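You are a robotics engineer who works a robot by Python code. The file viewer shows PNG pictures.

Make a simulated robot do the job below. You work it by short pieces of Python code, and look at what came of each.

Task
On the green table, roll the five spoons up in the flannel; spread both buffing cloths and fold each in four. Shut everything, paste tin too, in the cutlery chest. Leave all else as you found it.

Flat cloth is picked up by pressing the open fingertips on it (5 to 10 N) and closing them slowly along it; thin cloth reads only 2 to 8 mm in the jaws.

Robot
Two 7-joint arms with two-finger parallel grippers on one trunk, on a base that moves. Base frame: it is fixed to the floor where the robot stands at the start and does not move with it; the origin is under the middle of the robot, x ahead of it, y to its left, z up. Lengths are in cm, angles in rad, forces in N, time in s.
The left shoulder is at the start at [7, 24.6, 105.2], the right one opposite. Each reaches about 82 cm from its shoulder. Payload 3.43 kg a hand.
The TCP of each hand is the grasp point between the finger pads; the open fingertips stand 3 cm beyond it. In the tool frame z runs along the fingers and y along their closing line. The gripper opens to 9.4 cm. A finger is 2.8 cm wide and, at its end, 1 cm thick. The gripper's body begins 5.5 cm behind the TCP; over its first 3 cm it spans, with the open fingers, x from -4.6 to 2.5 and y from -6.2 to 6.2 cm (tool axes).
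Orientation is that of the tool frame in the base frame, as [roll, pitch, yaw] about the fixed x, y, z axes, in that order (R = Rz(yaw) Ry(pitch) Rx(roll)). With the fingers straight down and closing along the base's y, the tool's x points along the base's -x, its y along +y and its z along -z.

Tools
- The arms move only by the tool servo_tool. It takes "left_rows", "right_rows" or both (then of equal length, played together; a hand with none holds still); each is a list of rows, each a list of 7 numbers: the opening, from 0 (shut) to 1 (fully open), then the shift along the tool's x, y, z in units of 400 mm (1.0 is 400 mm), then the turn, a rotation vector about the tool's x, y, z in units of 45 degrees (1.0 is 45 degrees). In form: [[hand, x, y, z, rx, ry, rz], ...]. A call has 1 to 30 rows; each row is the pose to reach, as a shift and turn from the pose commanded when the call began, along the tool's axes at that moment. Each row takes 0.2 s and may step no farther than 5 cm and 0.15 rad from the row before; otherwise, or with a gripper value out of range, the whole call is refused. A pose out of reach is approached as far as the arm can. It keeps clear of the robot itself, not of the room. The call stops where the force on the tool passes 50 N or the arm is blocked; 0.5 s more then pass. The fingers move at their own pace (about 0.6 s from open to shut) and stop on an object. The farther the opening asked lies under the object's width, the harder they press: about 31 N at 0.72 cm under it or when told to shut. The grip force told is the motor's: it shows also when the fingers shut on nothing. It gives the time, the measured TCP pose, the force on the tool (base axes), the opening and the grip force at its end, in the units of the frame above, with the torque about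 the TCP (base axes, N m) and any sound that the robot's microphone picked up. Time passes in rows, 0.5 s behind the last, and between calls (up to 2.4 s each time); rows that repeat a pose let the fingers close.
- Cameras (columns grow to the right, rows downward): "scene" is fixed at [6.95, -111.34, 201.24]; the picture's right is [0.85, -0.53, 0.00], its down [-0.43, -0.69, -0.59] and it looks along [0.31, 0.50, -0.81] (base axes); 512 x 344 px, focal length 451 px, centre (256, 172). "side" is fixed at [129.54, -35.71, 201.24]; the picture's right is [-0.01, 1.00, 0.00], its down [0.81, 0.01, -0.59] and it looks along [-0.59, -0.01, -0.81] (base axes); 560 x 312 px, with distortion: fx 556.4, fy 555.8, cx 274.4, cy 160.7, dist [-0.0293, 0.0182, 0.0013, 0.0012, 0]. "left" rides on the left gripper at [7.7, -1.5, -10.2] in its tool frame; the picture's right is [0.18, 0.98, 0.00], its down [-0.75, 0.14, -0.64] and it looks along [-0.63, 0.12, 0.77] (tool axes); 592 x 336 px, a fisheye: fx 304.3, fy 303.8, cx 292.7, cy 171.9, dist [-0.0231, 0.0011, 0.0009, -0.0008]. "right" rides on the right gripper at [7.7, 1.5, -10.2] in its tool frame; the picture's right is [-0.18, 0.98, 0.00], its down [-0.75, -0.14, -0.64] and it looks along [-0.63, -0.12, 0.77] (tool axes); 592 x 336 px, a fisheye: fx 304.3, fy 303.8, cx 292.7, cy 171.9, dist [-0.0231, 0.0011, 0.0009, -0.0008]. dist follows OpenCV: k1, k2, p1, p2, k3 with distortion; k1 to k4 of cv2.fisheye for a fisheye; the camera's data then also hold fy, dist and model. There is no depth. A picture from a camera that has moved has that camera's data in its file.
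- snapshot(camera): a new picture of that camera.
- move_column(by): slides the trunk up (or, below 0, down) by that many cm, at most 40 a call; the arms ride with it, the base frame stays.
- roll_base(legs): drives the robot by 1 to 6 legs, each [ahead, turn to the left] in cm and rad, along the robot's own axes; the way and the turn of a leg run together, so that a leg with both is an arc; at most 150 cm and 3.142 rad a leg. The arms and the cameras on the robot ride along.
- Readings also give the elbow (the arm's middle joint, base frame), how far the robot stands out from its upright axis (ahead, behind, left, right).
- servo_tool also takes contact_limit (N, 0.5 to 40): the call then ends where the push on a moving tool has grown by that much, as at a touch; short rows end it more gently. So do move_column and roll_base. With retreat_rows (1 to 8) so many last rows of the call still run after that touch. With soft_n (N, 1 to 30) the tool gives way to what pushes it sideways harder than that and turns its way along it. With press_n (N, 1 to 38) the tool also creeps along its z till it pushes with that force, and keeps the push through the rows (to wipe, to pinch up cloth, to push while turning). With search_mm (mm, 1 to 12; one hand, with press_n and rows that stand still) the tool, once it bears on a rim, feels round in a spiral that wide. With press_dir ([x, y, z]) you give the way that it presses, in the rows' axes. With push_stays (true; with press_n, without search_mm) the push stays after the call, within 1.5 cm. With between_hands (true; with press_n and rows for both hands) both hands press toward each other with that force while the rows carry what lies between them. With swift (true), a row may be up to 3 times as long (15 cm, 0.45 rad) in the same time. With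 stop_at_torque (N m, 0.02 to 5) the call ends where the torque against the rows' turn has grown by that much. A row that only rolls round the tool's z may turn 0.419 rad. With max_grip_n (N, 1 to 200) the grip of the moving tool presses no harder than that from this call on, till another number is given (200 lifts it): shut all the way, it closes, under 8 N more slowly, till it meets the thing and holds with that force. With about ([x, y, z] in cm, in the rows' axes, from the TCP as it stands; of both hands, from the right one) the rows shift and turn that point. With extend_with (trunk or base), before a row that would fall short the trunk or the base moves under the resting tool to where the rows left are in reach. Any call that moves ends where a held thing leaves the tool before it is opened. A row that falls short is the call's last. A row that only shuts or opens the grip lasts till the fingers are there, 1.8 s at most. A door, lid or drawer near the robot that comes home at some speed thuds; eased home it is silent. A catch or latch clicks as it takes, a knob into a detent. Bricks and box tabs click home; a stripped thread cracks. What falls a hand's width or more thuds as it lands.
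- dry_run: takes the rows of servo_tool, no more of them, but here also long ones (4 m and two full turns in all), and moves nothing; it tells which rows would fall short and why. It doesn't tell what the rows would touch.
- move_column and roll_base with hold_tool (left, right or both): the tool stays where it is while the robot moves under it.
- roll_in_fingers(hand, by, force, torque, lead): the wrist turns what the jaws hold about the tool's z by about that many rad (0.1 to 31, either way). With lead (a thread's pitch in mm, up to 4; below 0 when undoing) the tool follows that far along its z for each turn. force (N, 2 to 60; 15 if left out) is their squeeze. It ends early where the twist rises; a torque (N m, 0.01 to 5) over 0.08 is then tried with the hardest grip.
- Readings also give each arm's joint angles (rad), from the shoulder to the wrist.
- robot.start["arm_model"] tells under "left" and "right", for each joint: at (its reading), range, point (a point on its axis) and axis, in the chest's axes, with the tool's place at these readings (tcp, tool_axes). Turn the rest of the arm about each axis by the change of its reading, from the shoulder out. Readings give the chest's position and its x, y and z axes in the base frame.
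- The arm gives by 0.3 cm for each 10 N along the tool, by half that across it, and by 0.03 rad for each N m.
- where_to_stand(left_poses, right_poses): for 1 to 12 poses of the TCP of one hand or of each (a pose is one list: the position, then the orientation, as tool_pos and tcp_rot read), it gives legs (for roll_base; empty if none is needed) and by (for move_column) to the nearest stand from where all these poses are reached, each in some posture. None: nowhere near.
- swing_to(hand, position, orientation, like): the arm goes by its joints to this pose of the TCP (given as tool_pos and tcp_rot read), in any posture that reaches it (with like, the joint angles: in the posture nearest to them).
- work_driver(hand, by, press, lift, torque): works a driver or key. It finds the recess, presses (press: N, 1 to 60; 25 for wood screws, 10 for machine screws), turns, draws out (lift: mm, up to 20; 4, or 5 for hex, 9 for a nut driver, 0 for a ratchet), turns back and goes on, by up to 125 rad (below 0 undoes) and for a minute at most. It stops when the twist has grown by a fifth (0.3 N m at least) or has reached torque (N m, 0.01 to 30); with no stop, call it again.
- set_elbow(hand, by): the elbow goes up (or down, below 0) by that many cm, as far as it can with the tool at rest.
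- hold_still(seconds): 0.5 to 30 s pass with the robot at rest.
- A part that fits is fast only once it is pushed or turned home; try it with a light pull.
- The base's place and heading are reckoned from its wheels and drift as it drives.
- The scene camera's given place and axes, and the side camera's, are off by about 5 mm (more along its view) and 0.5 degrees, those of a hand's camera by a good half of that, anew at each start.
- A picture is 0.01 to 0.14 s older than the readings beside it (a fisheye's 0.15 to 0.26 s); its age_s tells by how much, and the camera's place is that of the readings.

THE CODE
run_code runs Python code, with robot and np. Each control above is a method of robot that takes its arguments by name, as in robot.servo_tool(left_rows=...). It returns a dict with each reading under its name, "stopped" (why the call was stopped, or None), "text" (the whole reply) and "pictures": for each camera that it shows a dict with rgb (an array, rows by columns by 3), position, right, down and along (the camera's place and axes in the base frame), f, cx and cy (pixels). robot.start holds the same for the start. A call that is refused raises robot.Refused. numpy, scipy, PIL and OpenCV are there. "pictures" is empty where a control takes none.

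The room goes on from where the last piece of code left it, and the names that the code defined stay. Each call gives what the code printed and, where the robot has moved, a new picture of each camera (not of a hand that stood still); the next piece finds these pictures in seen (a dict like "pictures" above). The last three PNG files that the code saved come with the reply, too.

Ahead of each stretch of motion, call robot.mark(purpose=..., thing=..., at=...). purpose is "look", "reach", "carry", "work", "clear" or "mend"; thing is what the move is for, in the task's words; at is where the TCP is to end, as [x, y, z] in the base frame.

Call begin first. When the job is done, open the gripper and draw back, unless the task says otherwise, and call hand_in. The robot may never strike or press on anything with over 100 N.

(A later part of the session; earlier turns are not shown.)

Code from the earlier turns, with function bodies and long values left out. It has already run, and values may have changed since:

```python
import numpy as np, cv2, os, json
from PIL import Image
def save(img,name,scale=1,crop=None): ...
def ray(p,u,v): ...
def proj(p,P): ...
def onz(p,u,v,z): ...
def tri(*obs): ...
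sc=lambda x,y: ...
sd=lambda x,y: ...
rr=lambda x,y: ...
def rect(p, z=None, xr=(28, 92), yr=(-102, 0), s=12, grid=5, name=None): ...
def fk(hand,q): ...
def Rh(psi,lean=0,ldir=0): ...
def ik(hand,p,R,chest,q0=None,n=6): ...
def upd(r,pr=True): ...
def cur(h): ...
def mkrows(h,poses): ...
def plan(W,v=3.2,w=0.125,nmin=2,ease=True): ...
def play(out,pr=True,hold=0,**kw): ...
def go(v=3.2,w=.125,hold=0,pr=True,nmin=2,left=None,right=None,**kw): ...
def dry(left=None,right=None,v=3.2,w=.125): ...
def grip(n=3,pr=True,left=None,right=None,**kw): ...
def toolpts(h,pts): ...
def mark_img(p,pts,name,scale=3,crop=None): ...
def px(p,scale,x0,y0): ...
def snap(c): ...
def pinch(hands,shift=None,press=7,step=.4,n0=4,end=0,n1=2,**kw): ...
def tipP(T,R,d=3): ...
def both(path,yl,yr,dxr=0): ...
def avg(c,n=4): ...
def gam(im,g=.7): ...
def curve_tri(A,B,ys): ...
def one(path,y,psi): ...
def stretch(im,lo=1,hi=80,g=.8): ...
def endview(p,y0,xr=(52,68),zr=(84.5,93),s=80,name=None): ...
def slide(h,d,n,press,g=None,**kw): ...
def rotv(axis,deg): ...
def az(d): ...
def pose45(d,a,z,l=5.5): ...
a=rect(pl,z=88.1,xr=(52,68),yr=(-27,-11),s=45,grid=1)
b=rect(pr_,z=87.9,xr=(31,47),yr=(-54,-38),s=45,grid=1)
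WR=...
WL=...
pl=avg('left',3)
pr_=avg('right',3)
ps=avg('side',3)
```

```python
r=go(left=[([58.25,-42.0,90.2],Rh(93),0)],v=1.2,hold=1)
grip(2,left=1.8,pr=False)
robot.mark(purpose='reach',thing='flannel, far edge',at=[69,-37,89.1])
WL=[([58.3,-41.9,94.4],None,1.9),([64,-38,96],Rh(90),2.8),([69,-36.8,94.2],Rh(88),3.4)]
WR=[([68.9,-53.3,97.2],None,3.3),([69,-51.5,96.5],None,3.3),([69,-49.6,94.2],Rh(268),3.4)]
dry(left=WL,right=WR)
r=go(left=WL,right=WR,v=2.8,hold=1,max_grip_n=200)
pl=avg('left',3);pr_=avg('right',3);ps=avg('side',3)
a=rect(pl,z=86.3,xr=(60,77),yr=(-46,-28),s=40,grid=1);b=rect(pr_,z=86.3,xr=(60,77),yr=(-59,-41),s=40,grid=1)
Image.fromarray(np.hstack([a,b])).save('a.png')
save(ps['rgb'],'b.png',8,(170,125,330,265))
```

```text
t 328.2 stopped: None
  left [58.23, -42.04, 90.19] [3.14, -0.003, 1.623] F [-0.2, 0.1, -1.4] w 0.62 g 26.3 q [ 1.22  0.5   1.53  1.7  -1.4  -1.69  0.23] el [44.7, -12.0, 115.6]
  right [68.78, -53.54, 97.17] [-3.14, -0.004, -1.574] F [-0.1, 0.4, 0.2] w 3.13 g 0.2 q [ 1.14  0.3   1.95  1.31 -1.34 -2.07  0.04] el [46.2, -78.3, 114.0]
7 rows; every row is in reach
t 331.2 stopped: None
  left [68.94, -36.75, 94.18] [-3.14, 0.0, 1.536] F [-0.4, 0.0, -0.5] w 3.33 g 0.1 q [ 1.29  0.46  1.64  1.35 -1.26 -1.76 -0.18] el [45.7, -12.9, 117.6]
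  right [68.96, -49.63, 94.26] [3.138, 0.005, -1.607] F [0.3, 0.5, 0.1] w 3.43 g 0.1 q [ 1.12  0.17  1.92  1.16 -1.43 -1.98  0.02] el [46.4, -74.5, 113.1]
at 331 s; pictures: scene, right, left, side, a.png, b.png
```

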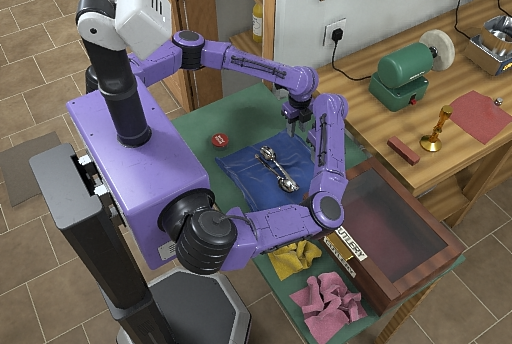

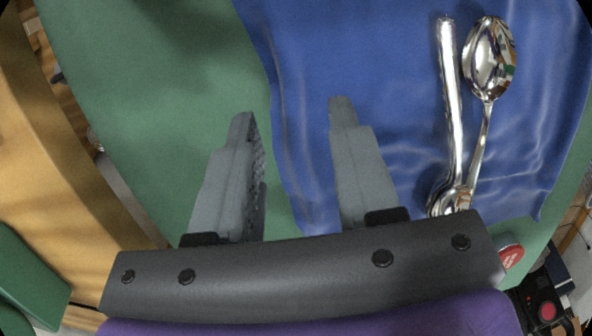

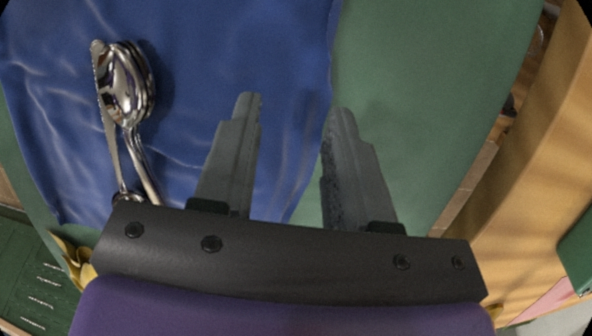

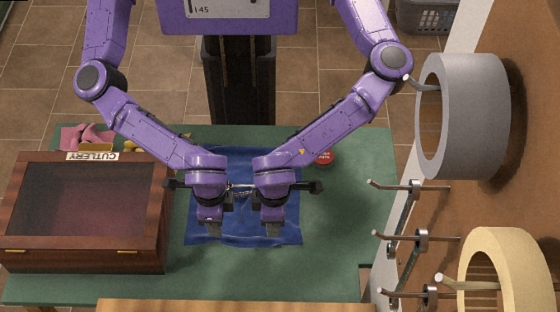

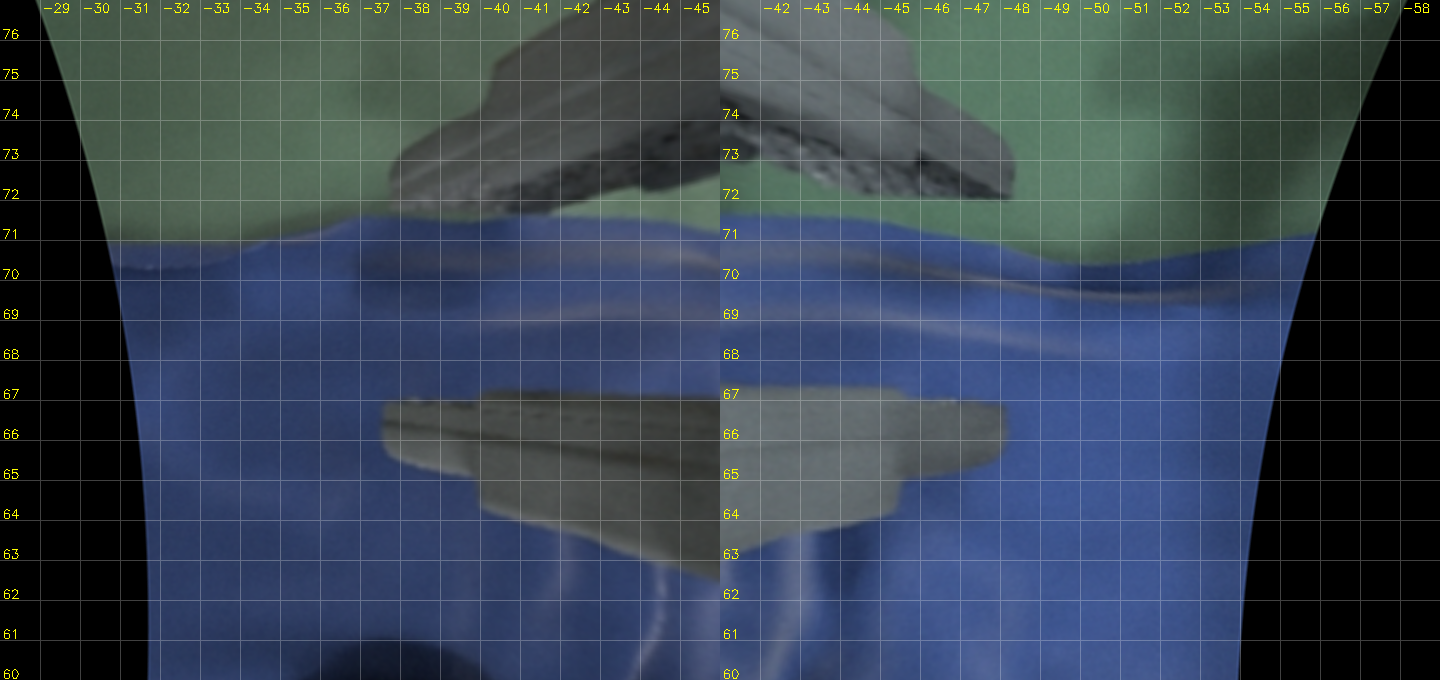

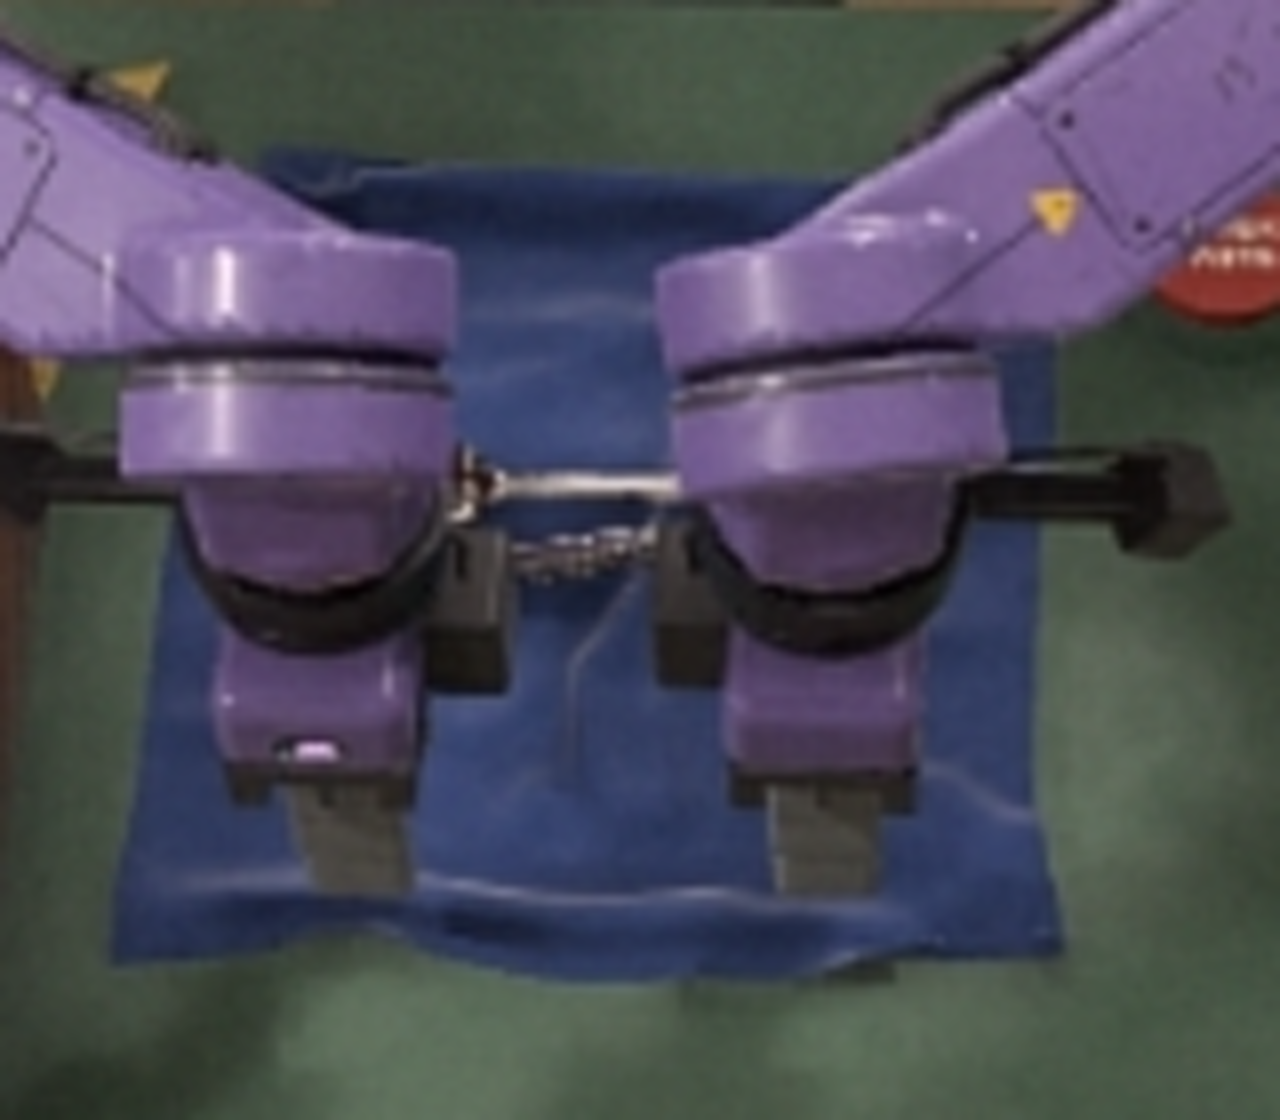

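```python
r=go(left=[([69.35,-36.8,89.5],Rh(90),3.4)],right=[([68.6,-49.5,89.5],Rh(270),3.4)],v=1.7)
r=pinch(['left','right'],shift={'left':[-1.2,0,0],'right':[-1.2,0,0]},press=6)
P=[(66.6,90,-5,0),(62.5,93,-20,0),(58,92.3,-40,0),(54.6,89.8,-55,0)]
W=both(P,-36.8,-49.5,dxr=-.4)
d=dry(**W)
```

```text
t 332.6 stopped: None
  left [69.43, -36.79, 89.55] [3.142, 0.004, 1.569] F [-0.2, 0.0, 0.3] w 3.33 g 0.0 q [ 1.22  0.42  1.63  1.25 -1.35 -1.66 -0.23] el [45.5, -14.2, 115.4]
  right [68.63, -49.43, 89.51] [-3.138, -0.002, -1.569] F [0.0, 0.6, 0.6] w 3.43 g 0.0 q [ 1.06  0.14  1.88  1.1  -1.53 -1.85 -0.09] el [45.7, -73.8, 111.5]
t 335.7 stopped: None
  left [68.22, -36.9, 89.06] [3.135, -0.002, 1.567] F [1.7, 0.1, 5.7] w 0.62 g 25.9 q [ 1.21  0.44  1.61  1.31 -1.37 -1.64 -0.2 ] el [45.2, -13.5, 115.3]
  right [67.44, -49.42, 89.11] [-3.136, 0.002, -1.567] F [2.1, 1.1, 6.0] w 0.23 g 15.7 q [ 1.05  0.18  1.85  1.16 -1.53 -1.84 -0.06] el [45.5, -74.7, 111.3]

10 rows; every row is in reach
at 336 s; pictures: scene, right, left, side
```

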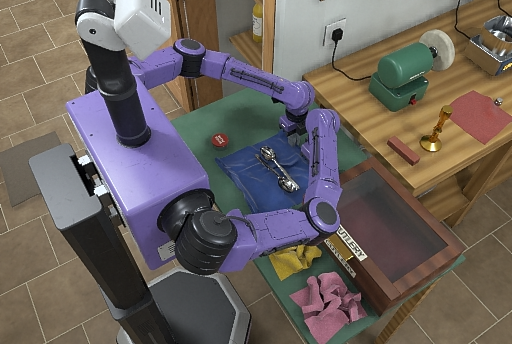

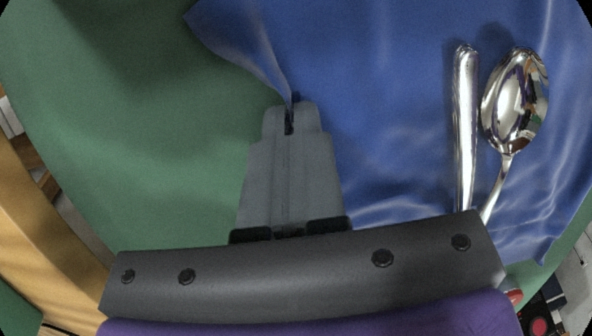

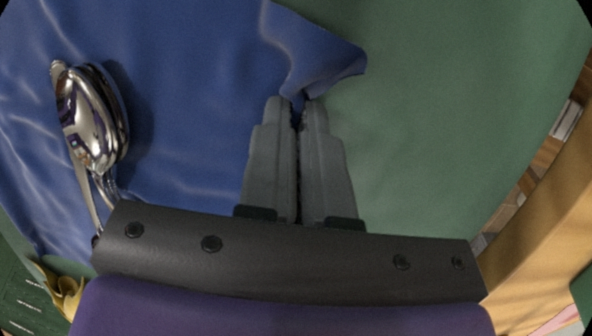

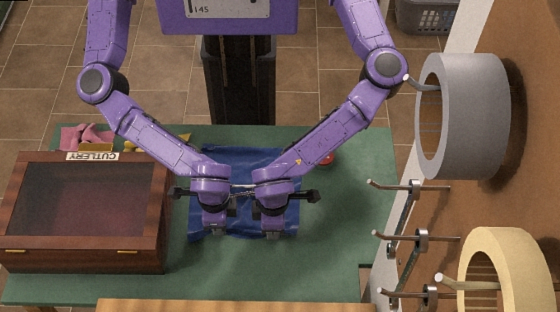

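```python
robot.mark(purpose='work',thing='flannel, rolled over the spoons',at=[52.3,-36.8,91.5])
P=[(66.8,90,-5,0),(63,93,-20,0),(58.8,92.6,-38,0)]
W=both(P,-36.8,-49.5,dxr=-.4)
r=go(**W,v=2.0)
pl=snap('left');pr_=snap('right');ps=avg('side',3);pc=avg('scene',3)
save(np.hstack([pl['rgb'],pr_['rgb']]),'a.png',1.6)
save(ps['rgb'],'b.png',8,(170,125,330,265))
```

```text
t 338.0 stopped: None
  left [56.92, -36.72, 94.64] [2.482, 0.005, 1.571] F [1.2, -0.6, -1.7] w 0.21 g 13.5 q [ 1.19  0.81  1.42  2.24 -2.22 -1.66  0.53] el [39.7, -4.2, 116.3]
  right [56.55, -49.5, 94.71] [-2.484, 0.002, -1.571] F [1.5, 2.9, 0.6] w 0.23 g 16.1 q [ 0.99  0.47  1.6   2.06 -2.15 -1.96  0.62] el [42.7, -83.0, 110.2]
at 338 s; pictures: scene, right, left, side, a.png, b.png
```

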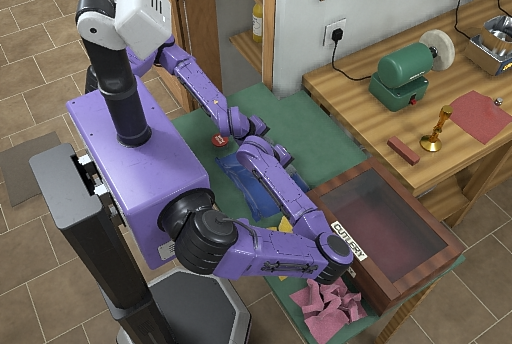

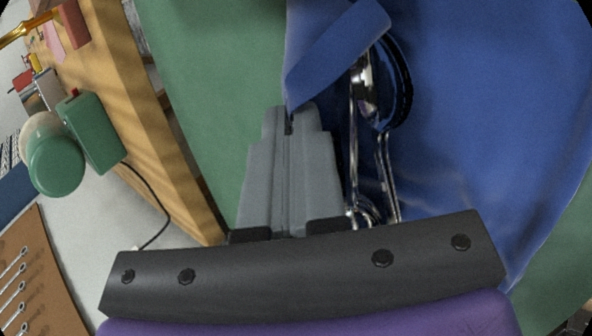

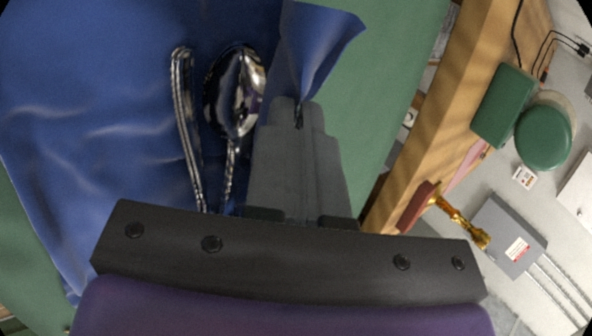

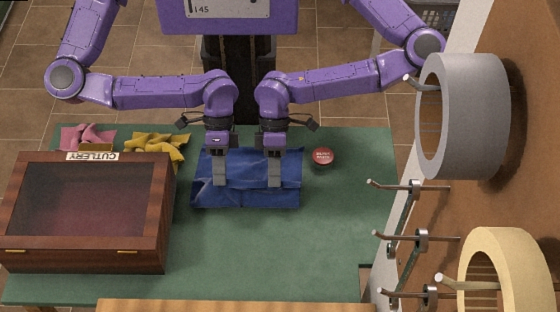

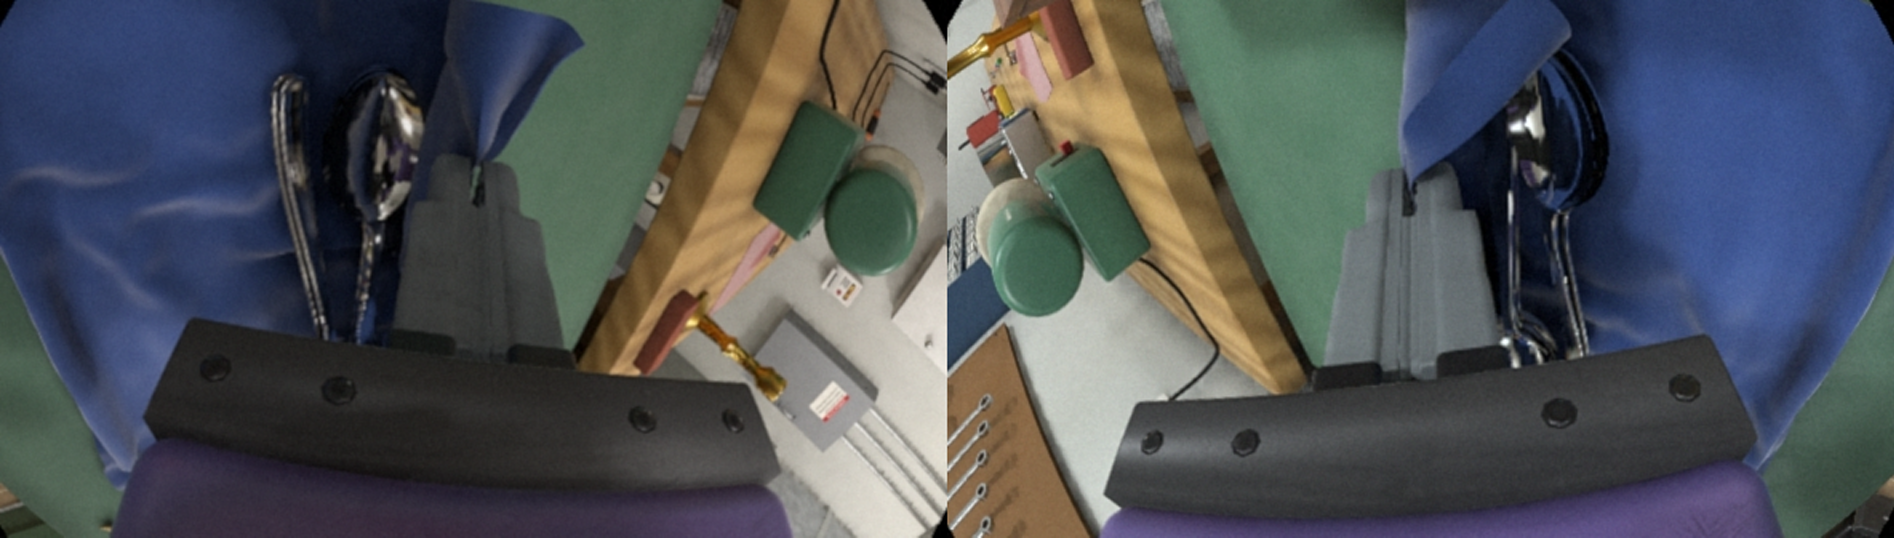

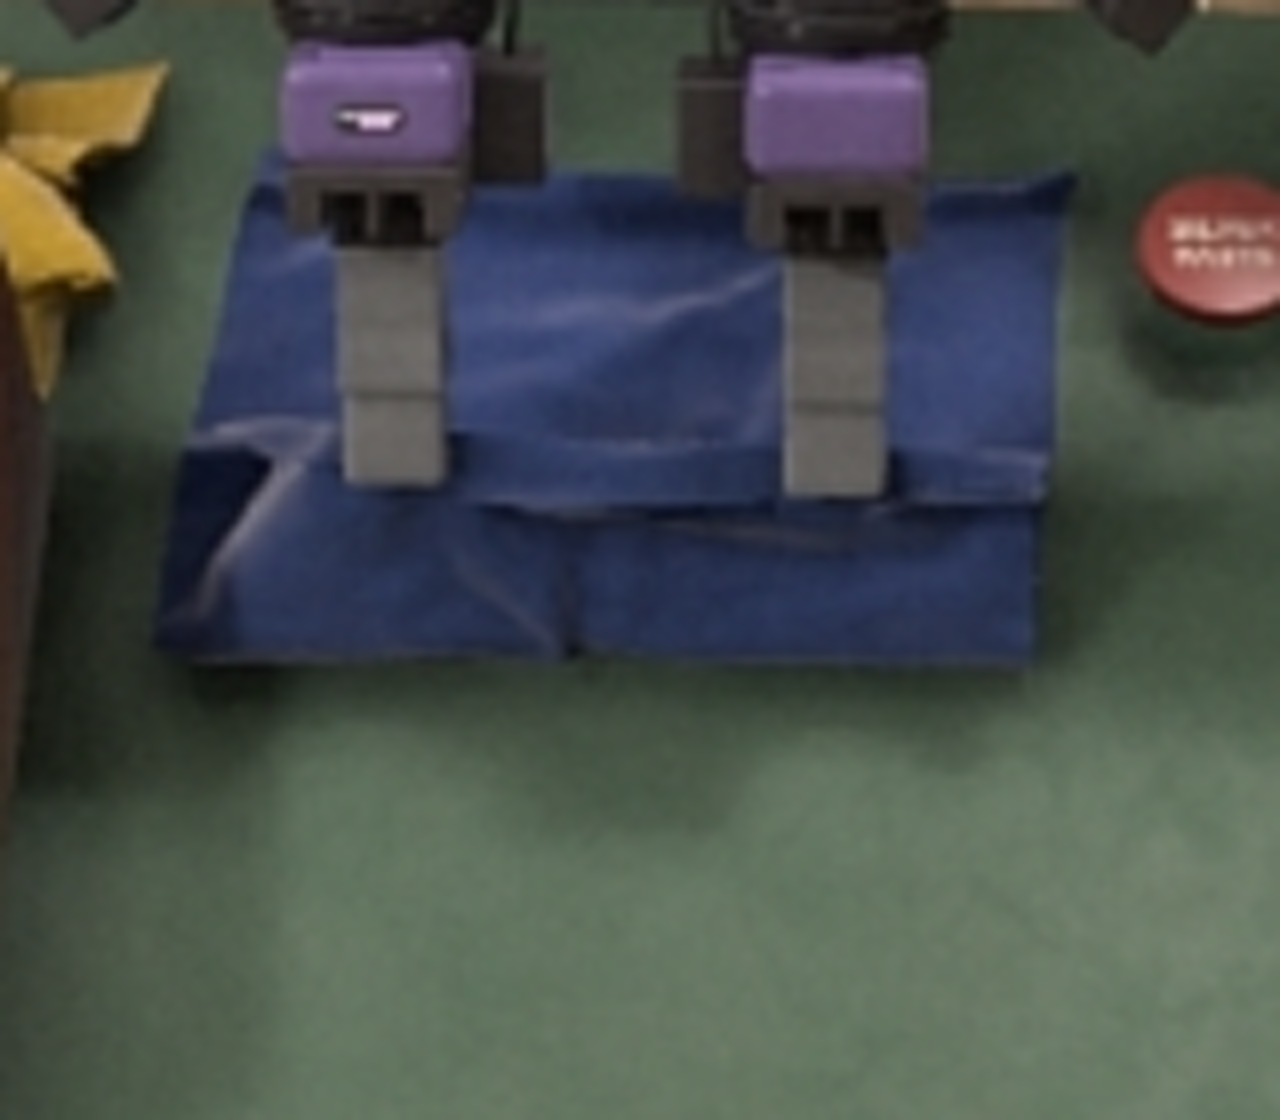

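```python
P=[(56,91.4,-48,0),(53.9,89.7,-55,0)]
W=both(P,-36.85,-49.4,dxr=-.2)
d=dry(**W)
r=go(**W,v=1.4)
pl=snap('left');pr_=snap('right');ps=avg('side',3);pc=avg('scene',3)
save(np.hstack([gam(pl['rgb']),gam(pr_['rgb'])]),'a.png',1.6)
im=rect(ps,z=87.5,xr=(38,68),yr=(-62,-24),s=28,grid=2,name='b.png')
```

```text
4 rows; every row is in reach
t 340.1 stopped: None
  left [51.49, -36.89, 91.42] [2.18, -0.005, 1.574] F [1.5, 1.3, -2.0] w 0.21 g 13.4 q [ 1.01  0.78  1.21  2.3  -2.74 -1.88  0.86] el [38.0, -4.9, 112.0]
  right [51.27, -49.45, 91.39] [-2.182, -0.003, -1.573] F [2.1, 1.9, 0.9] w 0.23 g 15.0 q [ 0.9   0.44  1.34  2.11 -2.58 -2.1   0.92] el [40.9, -82.2, 107.3]
at 340 s; pictures: scene, right, left, side, a.png, b.png
```

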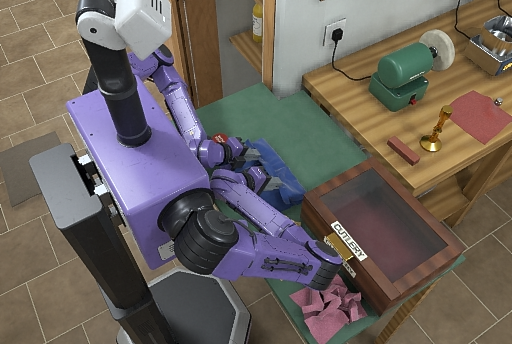

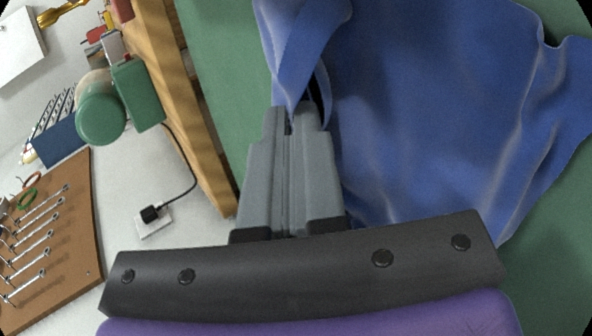

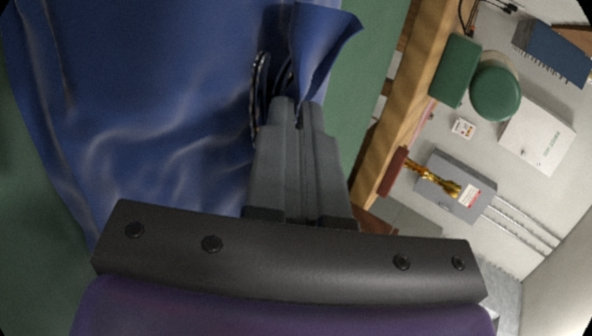

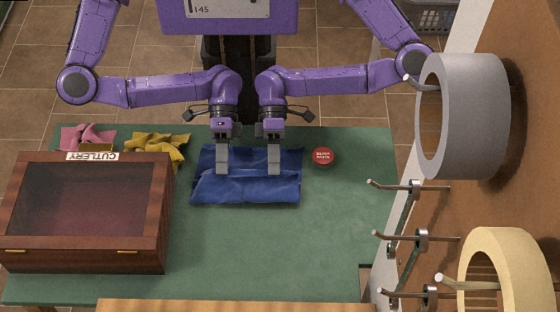

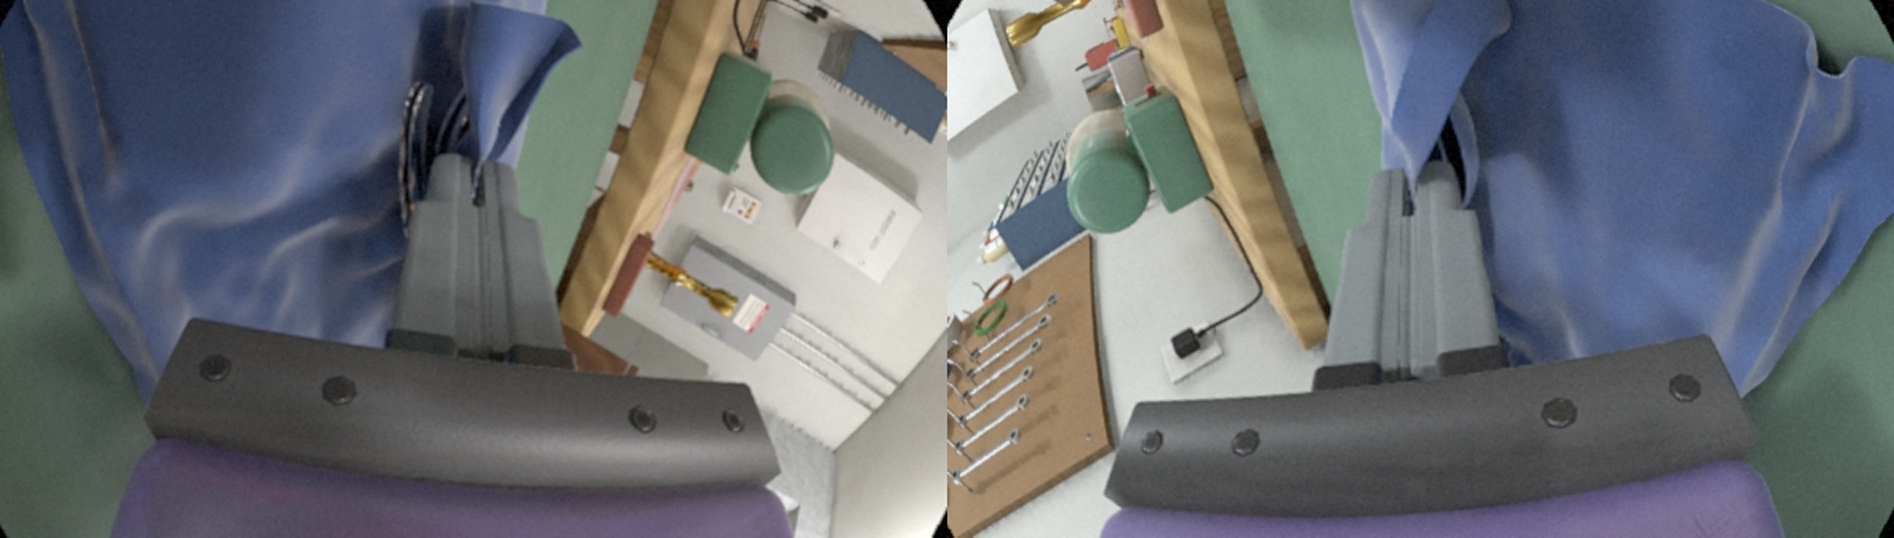

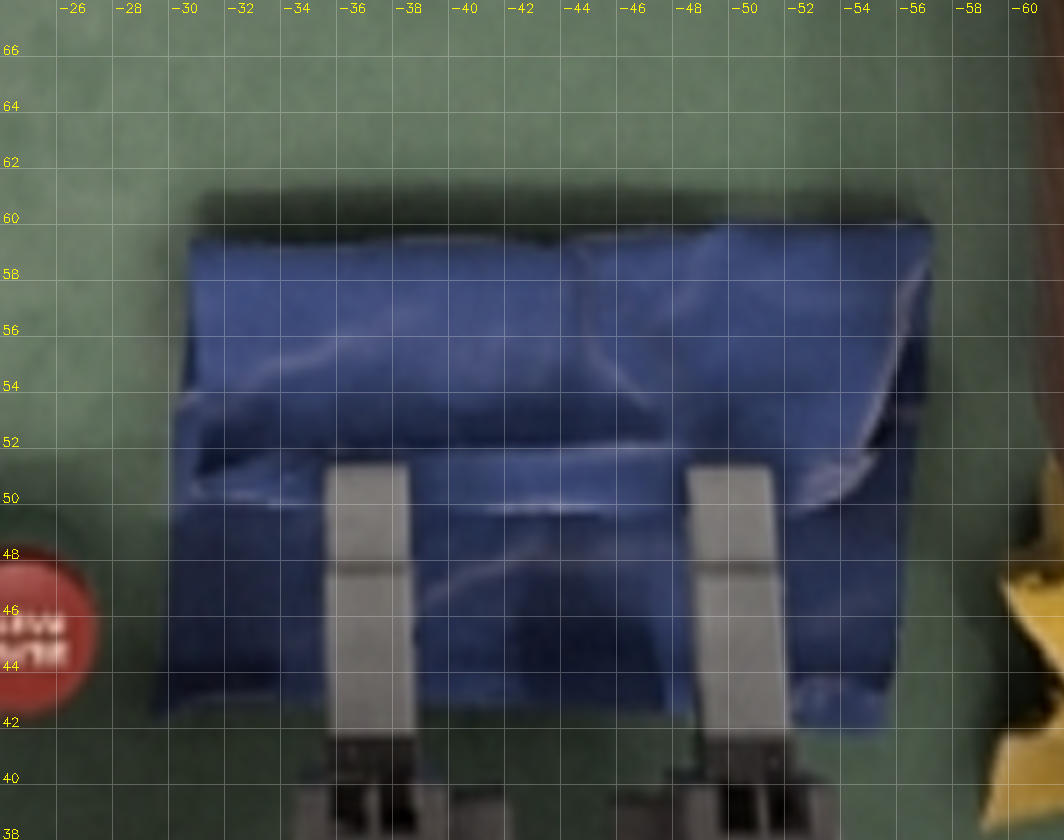

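```python
r=go(**both([(53.4,89.3,-52,0)],-36.85,-49.4,dxr=-.2),v=1.0,pr=False)
grip(3,left=1.3,right=1.3,pr=False)
robot.mark(purpose='reach',thing='flannel, near edge',at=[43.5,-36.8,89.1])
P=[(52.2,88.1,-44,1.3),(50.2,88.1,-36,1.4),(47,90.2,-18,2.4),(44,91.4,0,3.4)]
W=both(P,-36.85,-49.4)
d=dry(**W)
r=go(**W,v=1.6,hold=1)
pl=avg('left',3);pr_=avg('right',3);ps=avg('side',3);pc=avg('scene',3)
save(np.hstack([gam(pl['rgb']),gam(pr_['rgb'])]),'a.png',1.6)
im=rect(ps,z=87.5,xr=(38,68),yr=(-62,-24),s=28,grid=2,name='b.png')
a=rect(pl,z=86.3,xr=(38,58),yr=(-46,-28),s=40,grid=1);b=rect(pr_,z=86.3,xr=(38,58),yr=(-59,-41),s=40,grid=1)
Image.fromarray(gam(np.hstack([a,b]))).save('c.png')
```

```text
9 rows; every row is in reach
t 344.7 stopped: None
  left [43.97, -36.84, 94.43] [3.14, 0.002, 1.567] F [0.0, -0.1, -0.6] w 3.22 g 0.1 q [ 1.22  0.84  1.49  2.34 -1.42 -1.8   0.51] el [39.6, -3.7, 117.19]
  right [43.96, -49.45, 94.44] [-3.136, 0.002, -1.573] F [0.5, 0.5, -0.4] w 3.22 g 0.0 q [ 0.93  0.46  1.73  2.14 -1.37 -2.17  0.78] el [42.1, -82.7, 109.1]
at 345 s; pictures: scene, right, left, side, a.png, b.png, c.png
```

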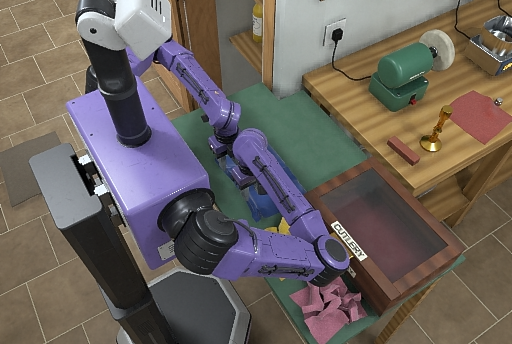

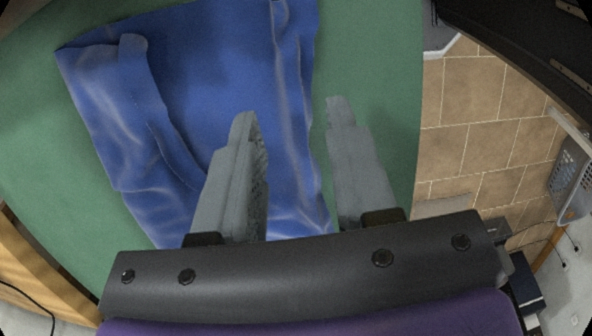

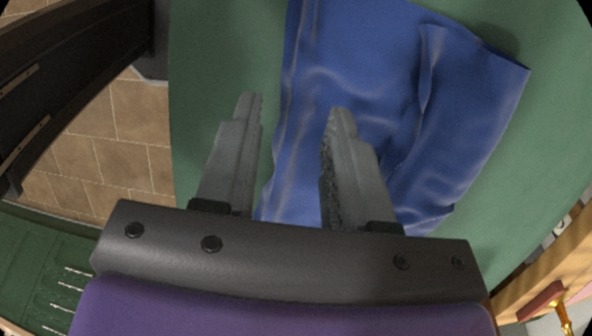

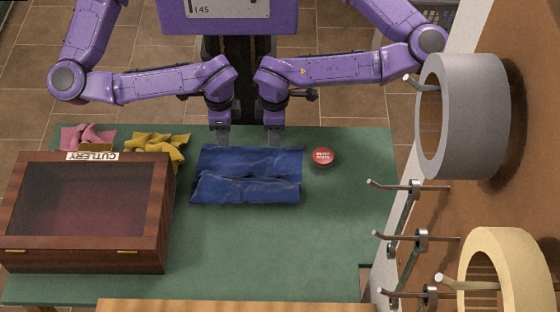

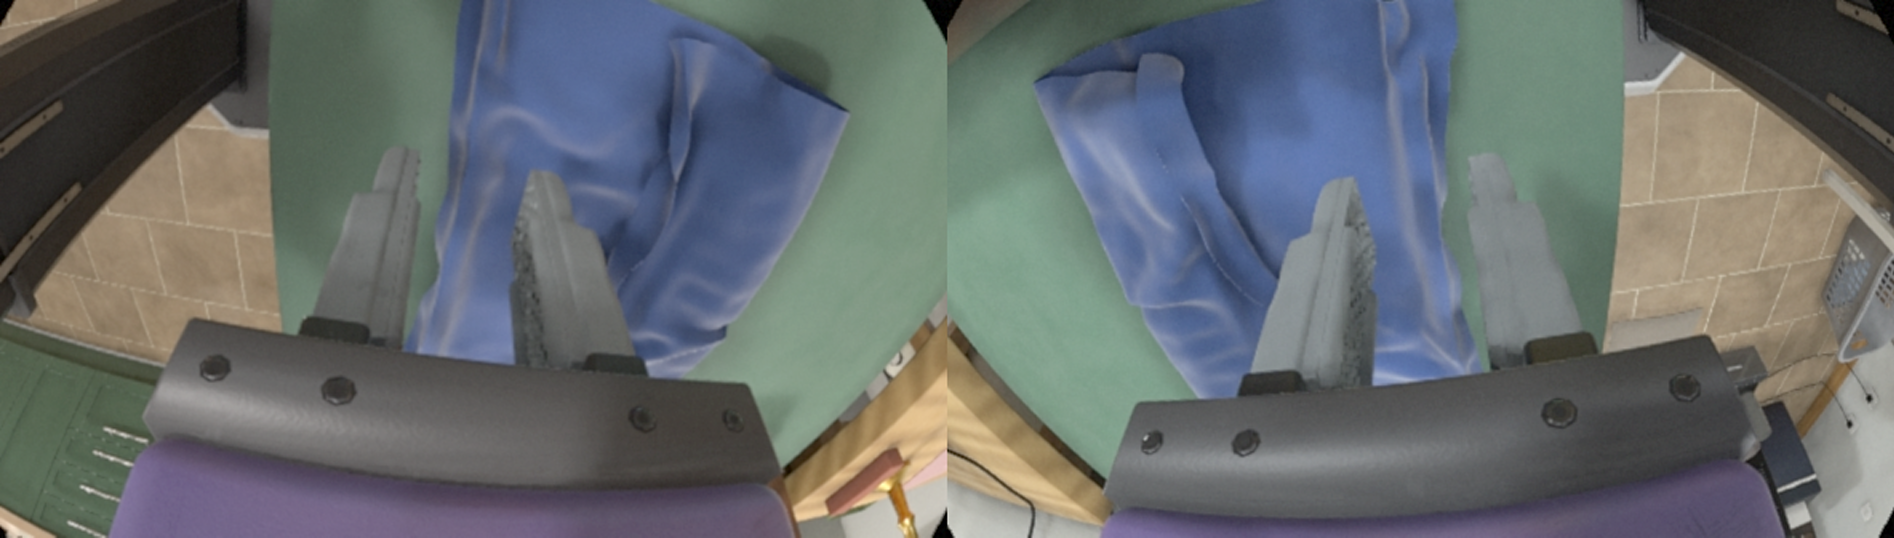

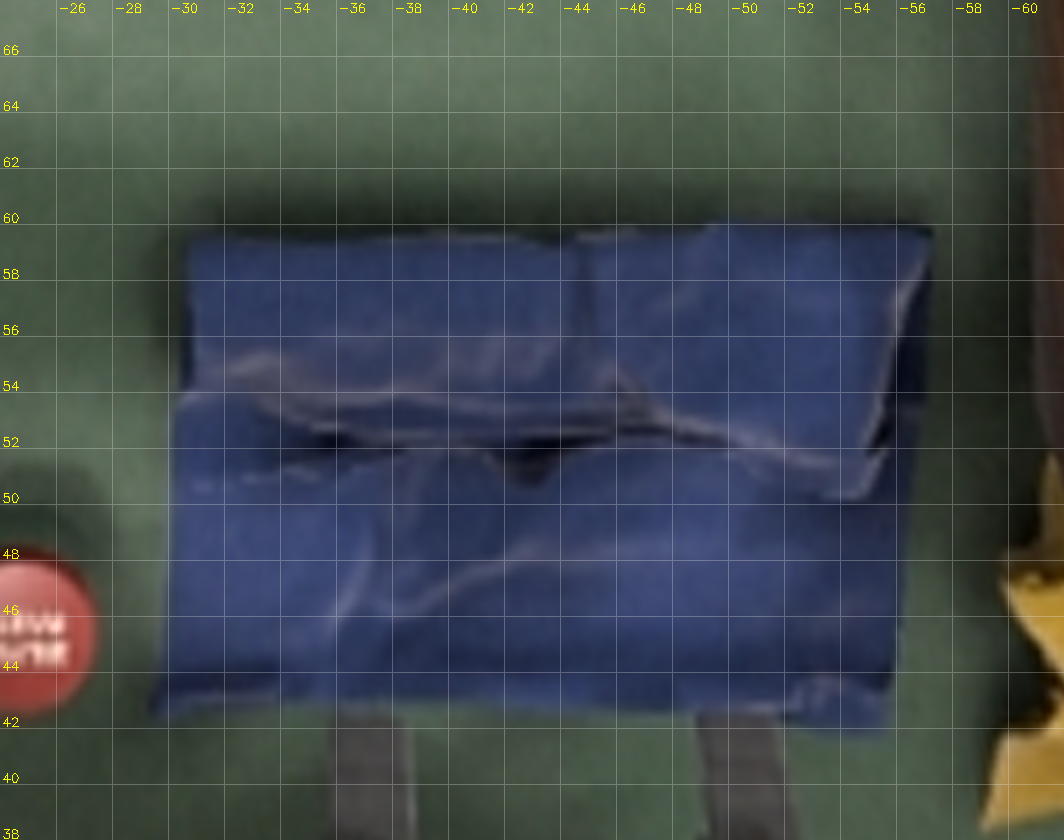

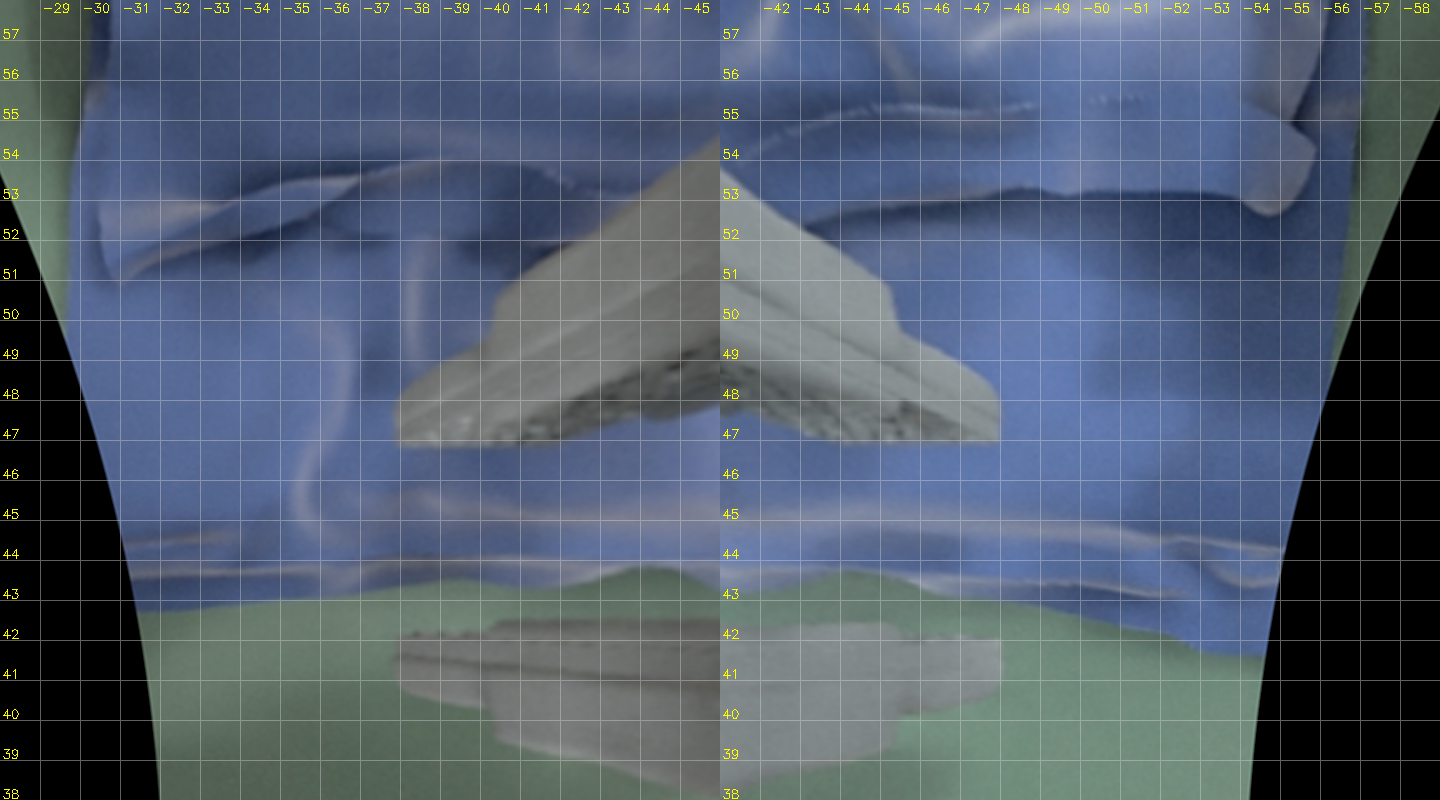

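```python
r=go(left=[([44.3,-36.85,89.3],Rh(90),3.2)],right=[([44.0,-49.4,89.35],Rh(270),3.2)],v=1.8,pr=False)
r=go(left=[([44.6,-36.85,89.25],Rh(90),0)],right=[([44.4,-49.4,89.3],Rh(270),0)],nmin=5,hold=3)
print(r['left_gripper_width'],r['right_gripper_width'])
P=[(45.8,90.5,3,0),(49.2,93.5,10,0),(54,94,19,0),(58.3,92.2,28,0)]
W=both(P,-36.85,-49.3)
d=dry(**W)
save(np.hstack([gam(snap('left')['rgb']),gam(snap('right')['rgb'])]),'a.png',1.6)
```

```text
t 357.7 stopped: None
  left [44.58, -36.85, 89.24] [3.142, 0.0, 1.576] F [-0.6, -0.1, 2.8] w 0.21 g 31.5 q [ 1.12  0.81  1.44  2.23 -1.59 -1.7   0.44] el [39.2, -4.4, 114.9]
  right [44.34, -49.37, 89.35] [-3.138, 0.0, -1.573] F [0.6, 0.6, 2.3] w 0.23 g 16.4 q [ 0.82  0.46  1.71  2.05 -1.57 -2.07  0.64] el [40.1, -82.6, 106.6]
0.21 0.23
8 rows; every row is in reach
at 358 s; pictures: scene, right, left, side, a.png
```

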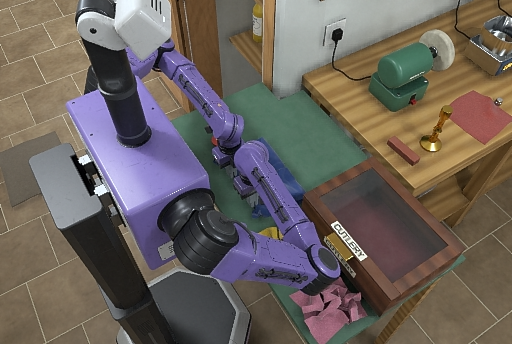

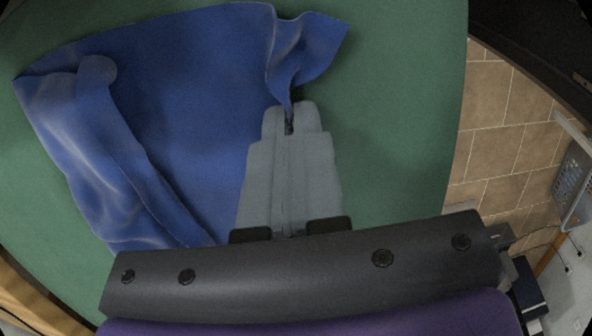

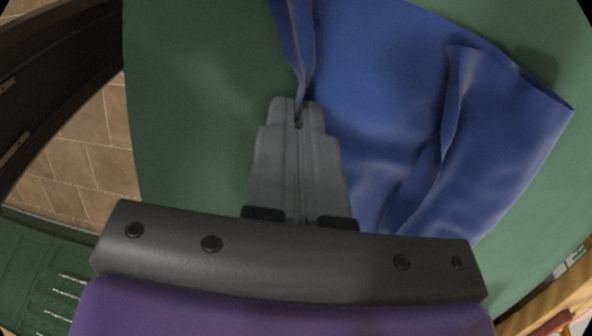

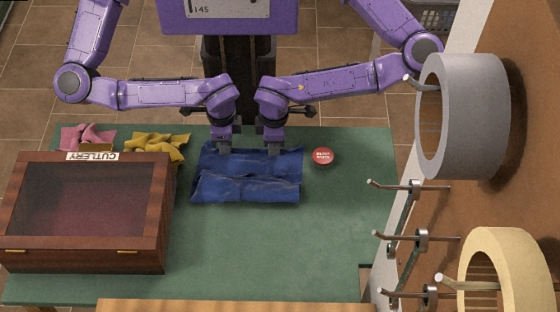

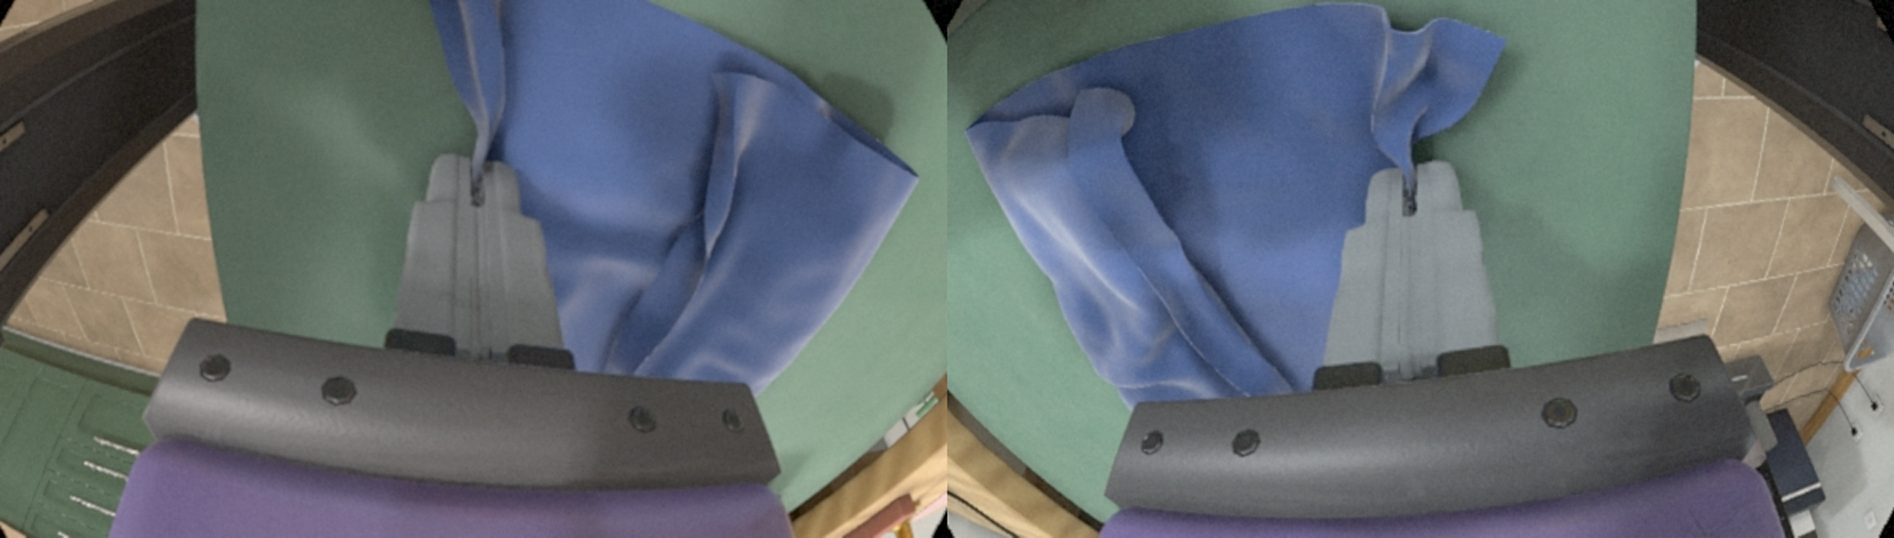

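```python
robot.mark(purpose='work',thing='flannel, rolled round the spoons',at=[62,-36.85,92.7])
r=go(**W,v=1.8)
pl=snap('left');pr_=snap('right');ps=snap('side')
save(np.hstack([gam(pl['rgb']),gam(pr_['rgb'])]),'a.png',1.6)
im=rect(ps,z=87.5,xr=(38,68),yr=(-62,-24),s=28,grid=2,name='b.png')
```

```text
t 360.8 stopped: None
  left [59.7, -36.88, 94.86] [-2.656, -0.002, 1.569] F [-0.6, -0.8, 0.3] w 0.21 g 31.5 q [ 1.32  0.46  1.55  1.35 -0.67 -2.1   0.04] el [45.9, -13.0, 118.2]
  right [59.71, -49.36, 94.78] [2.649, 0.003, -1.571] F [-1.1, 0.5, -0.2] w 0.23 g 15.6 q [ 1.12  0.17  1.87  1.15 -0.78 -2.36  0.29] el [46.3, -74.4, 113.0]
at 361 s; pictures: scene, right, left, side, a.png, b.png
```

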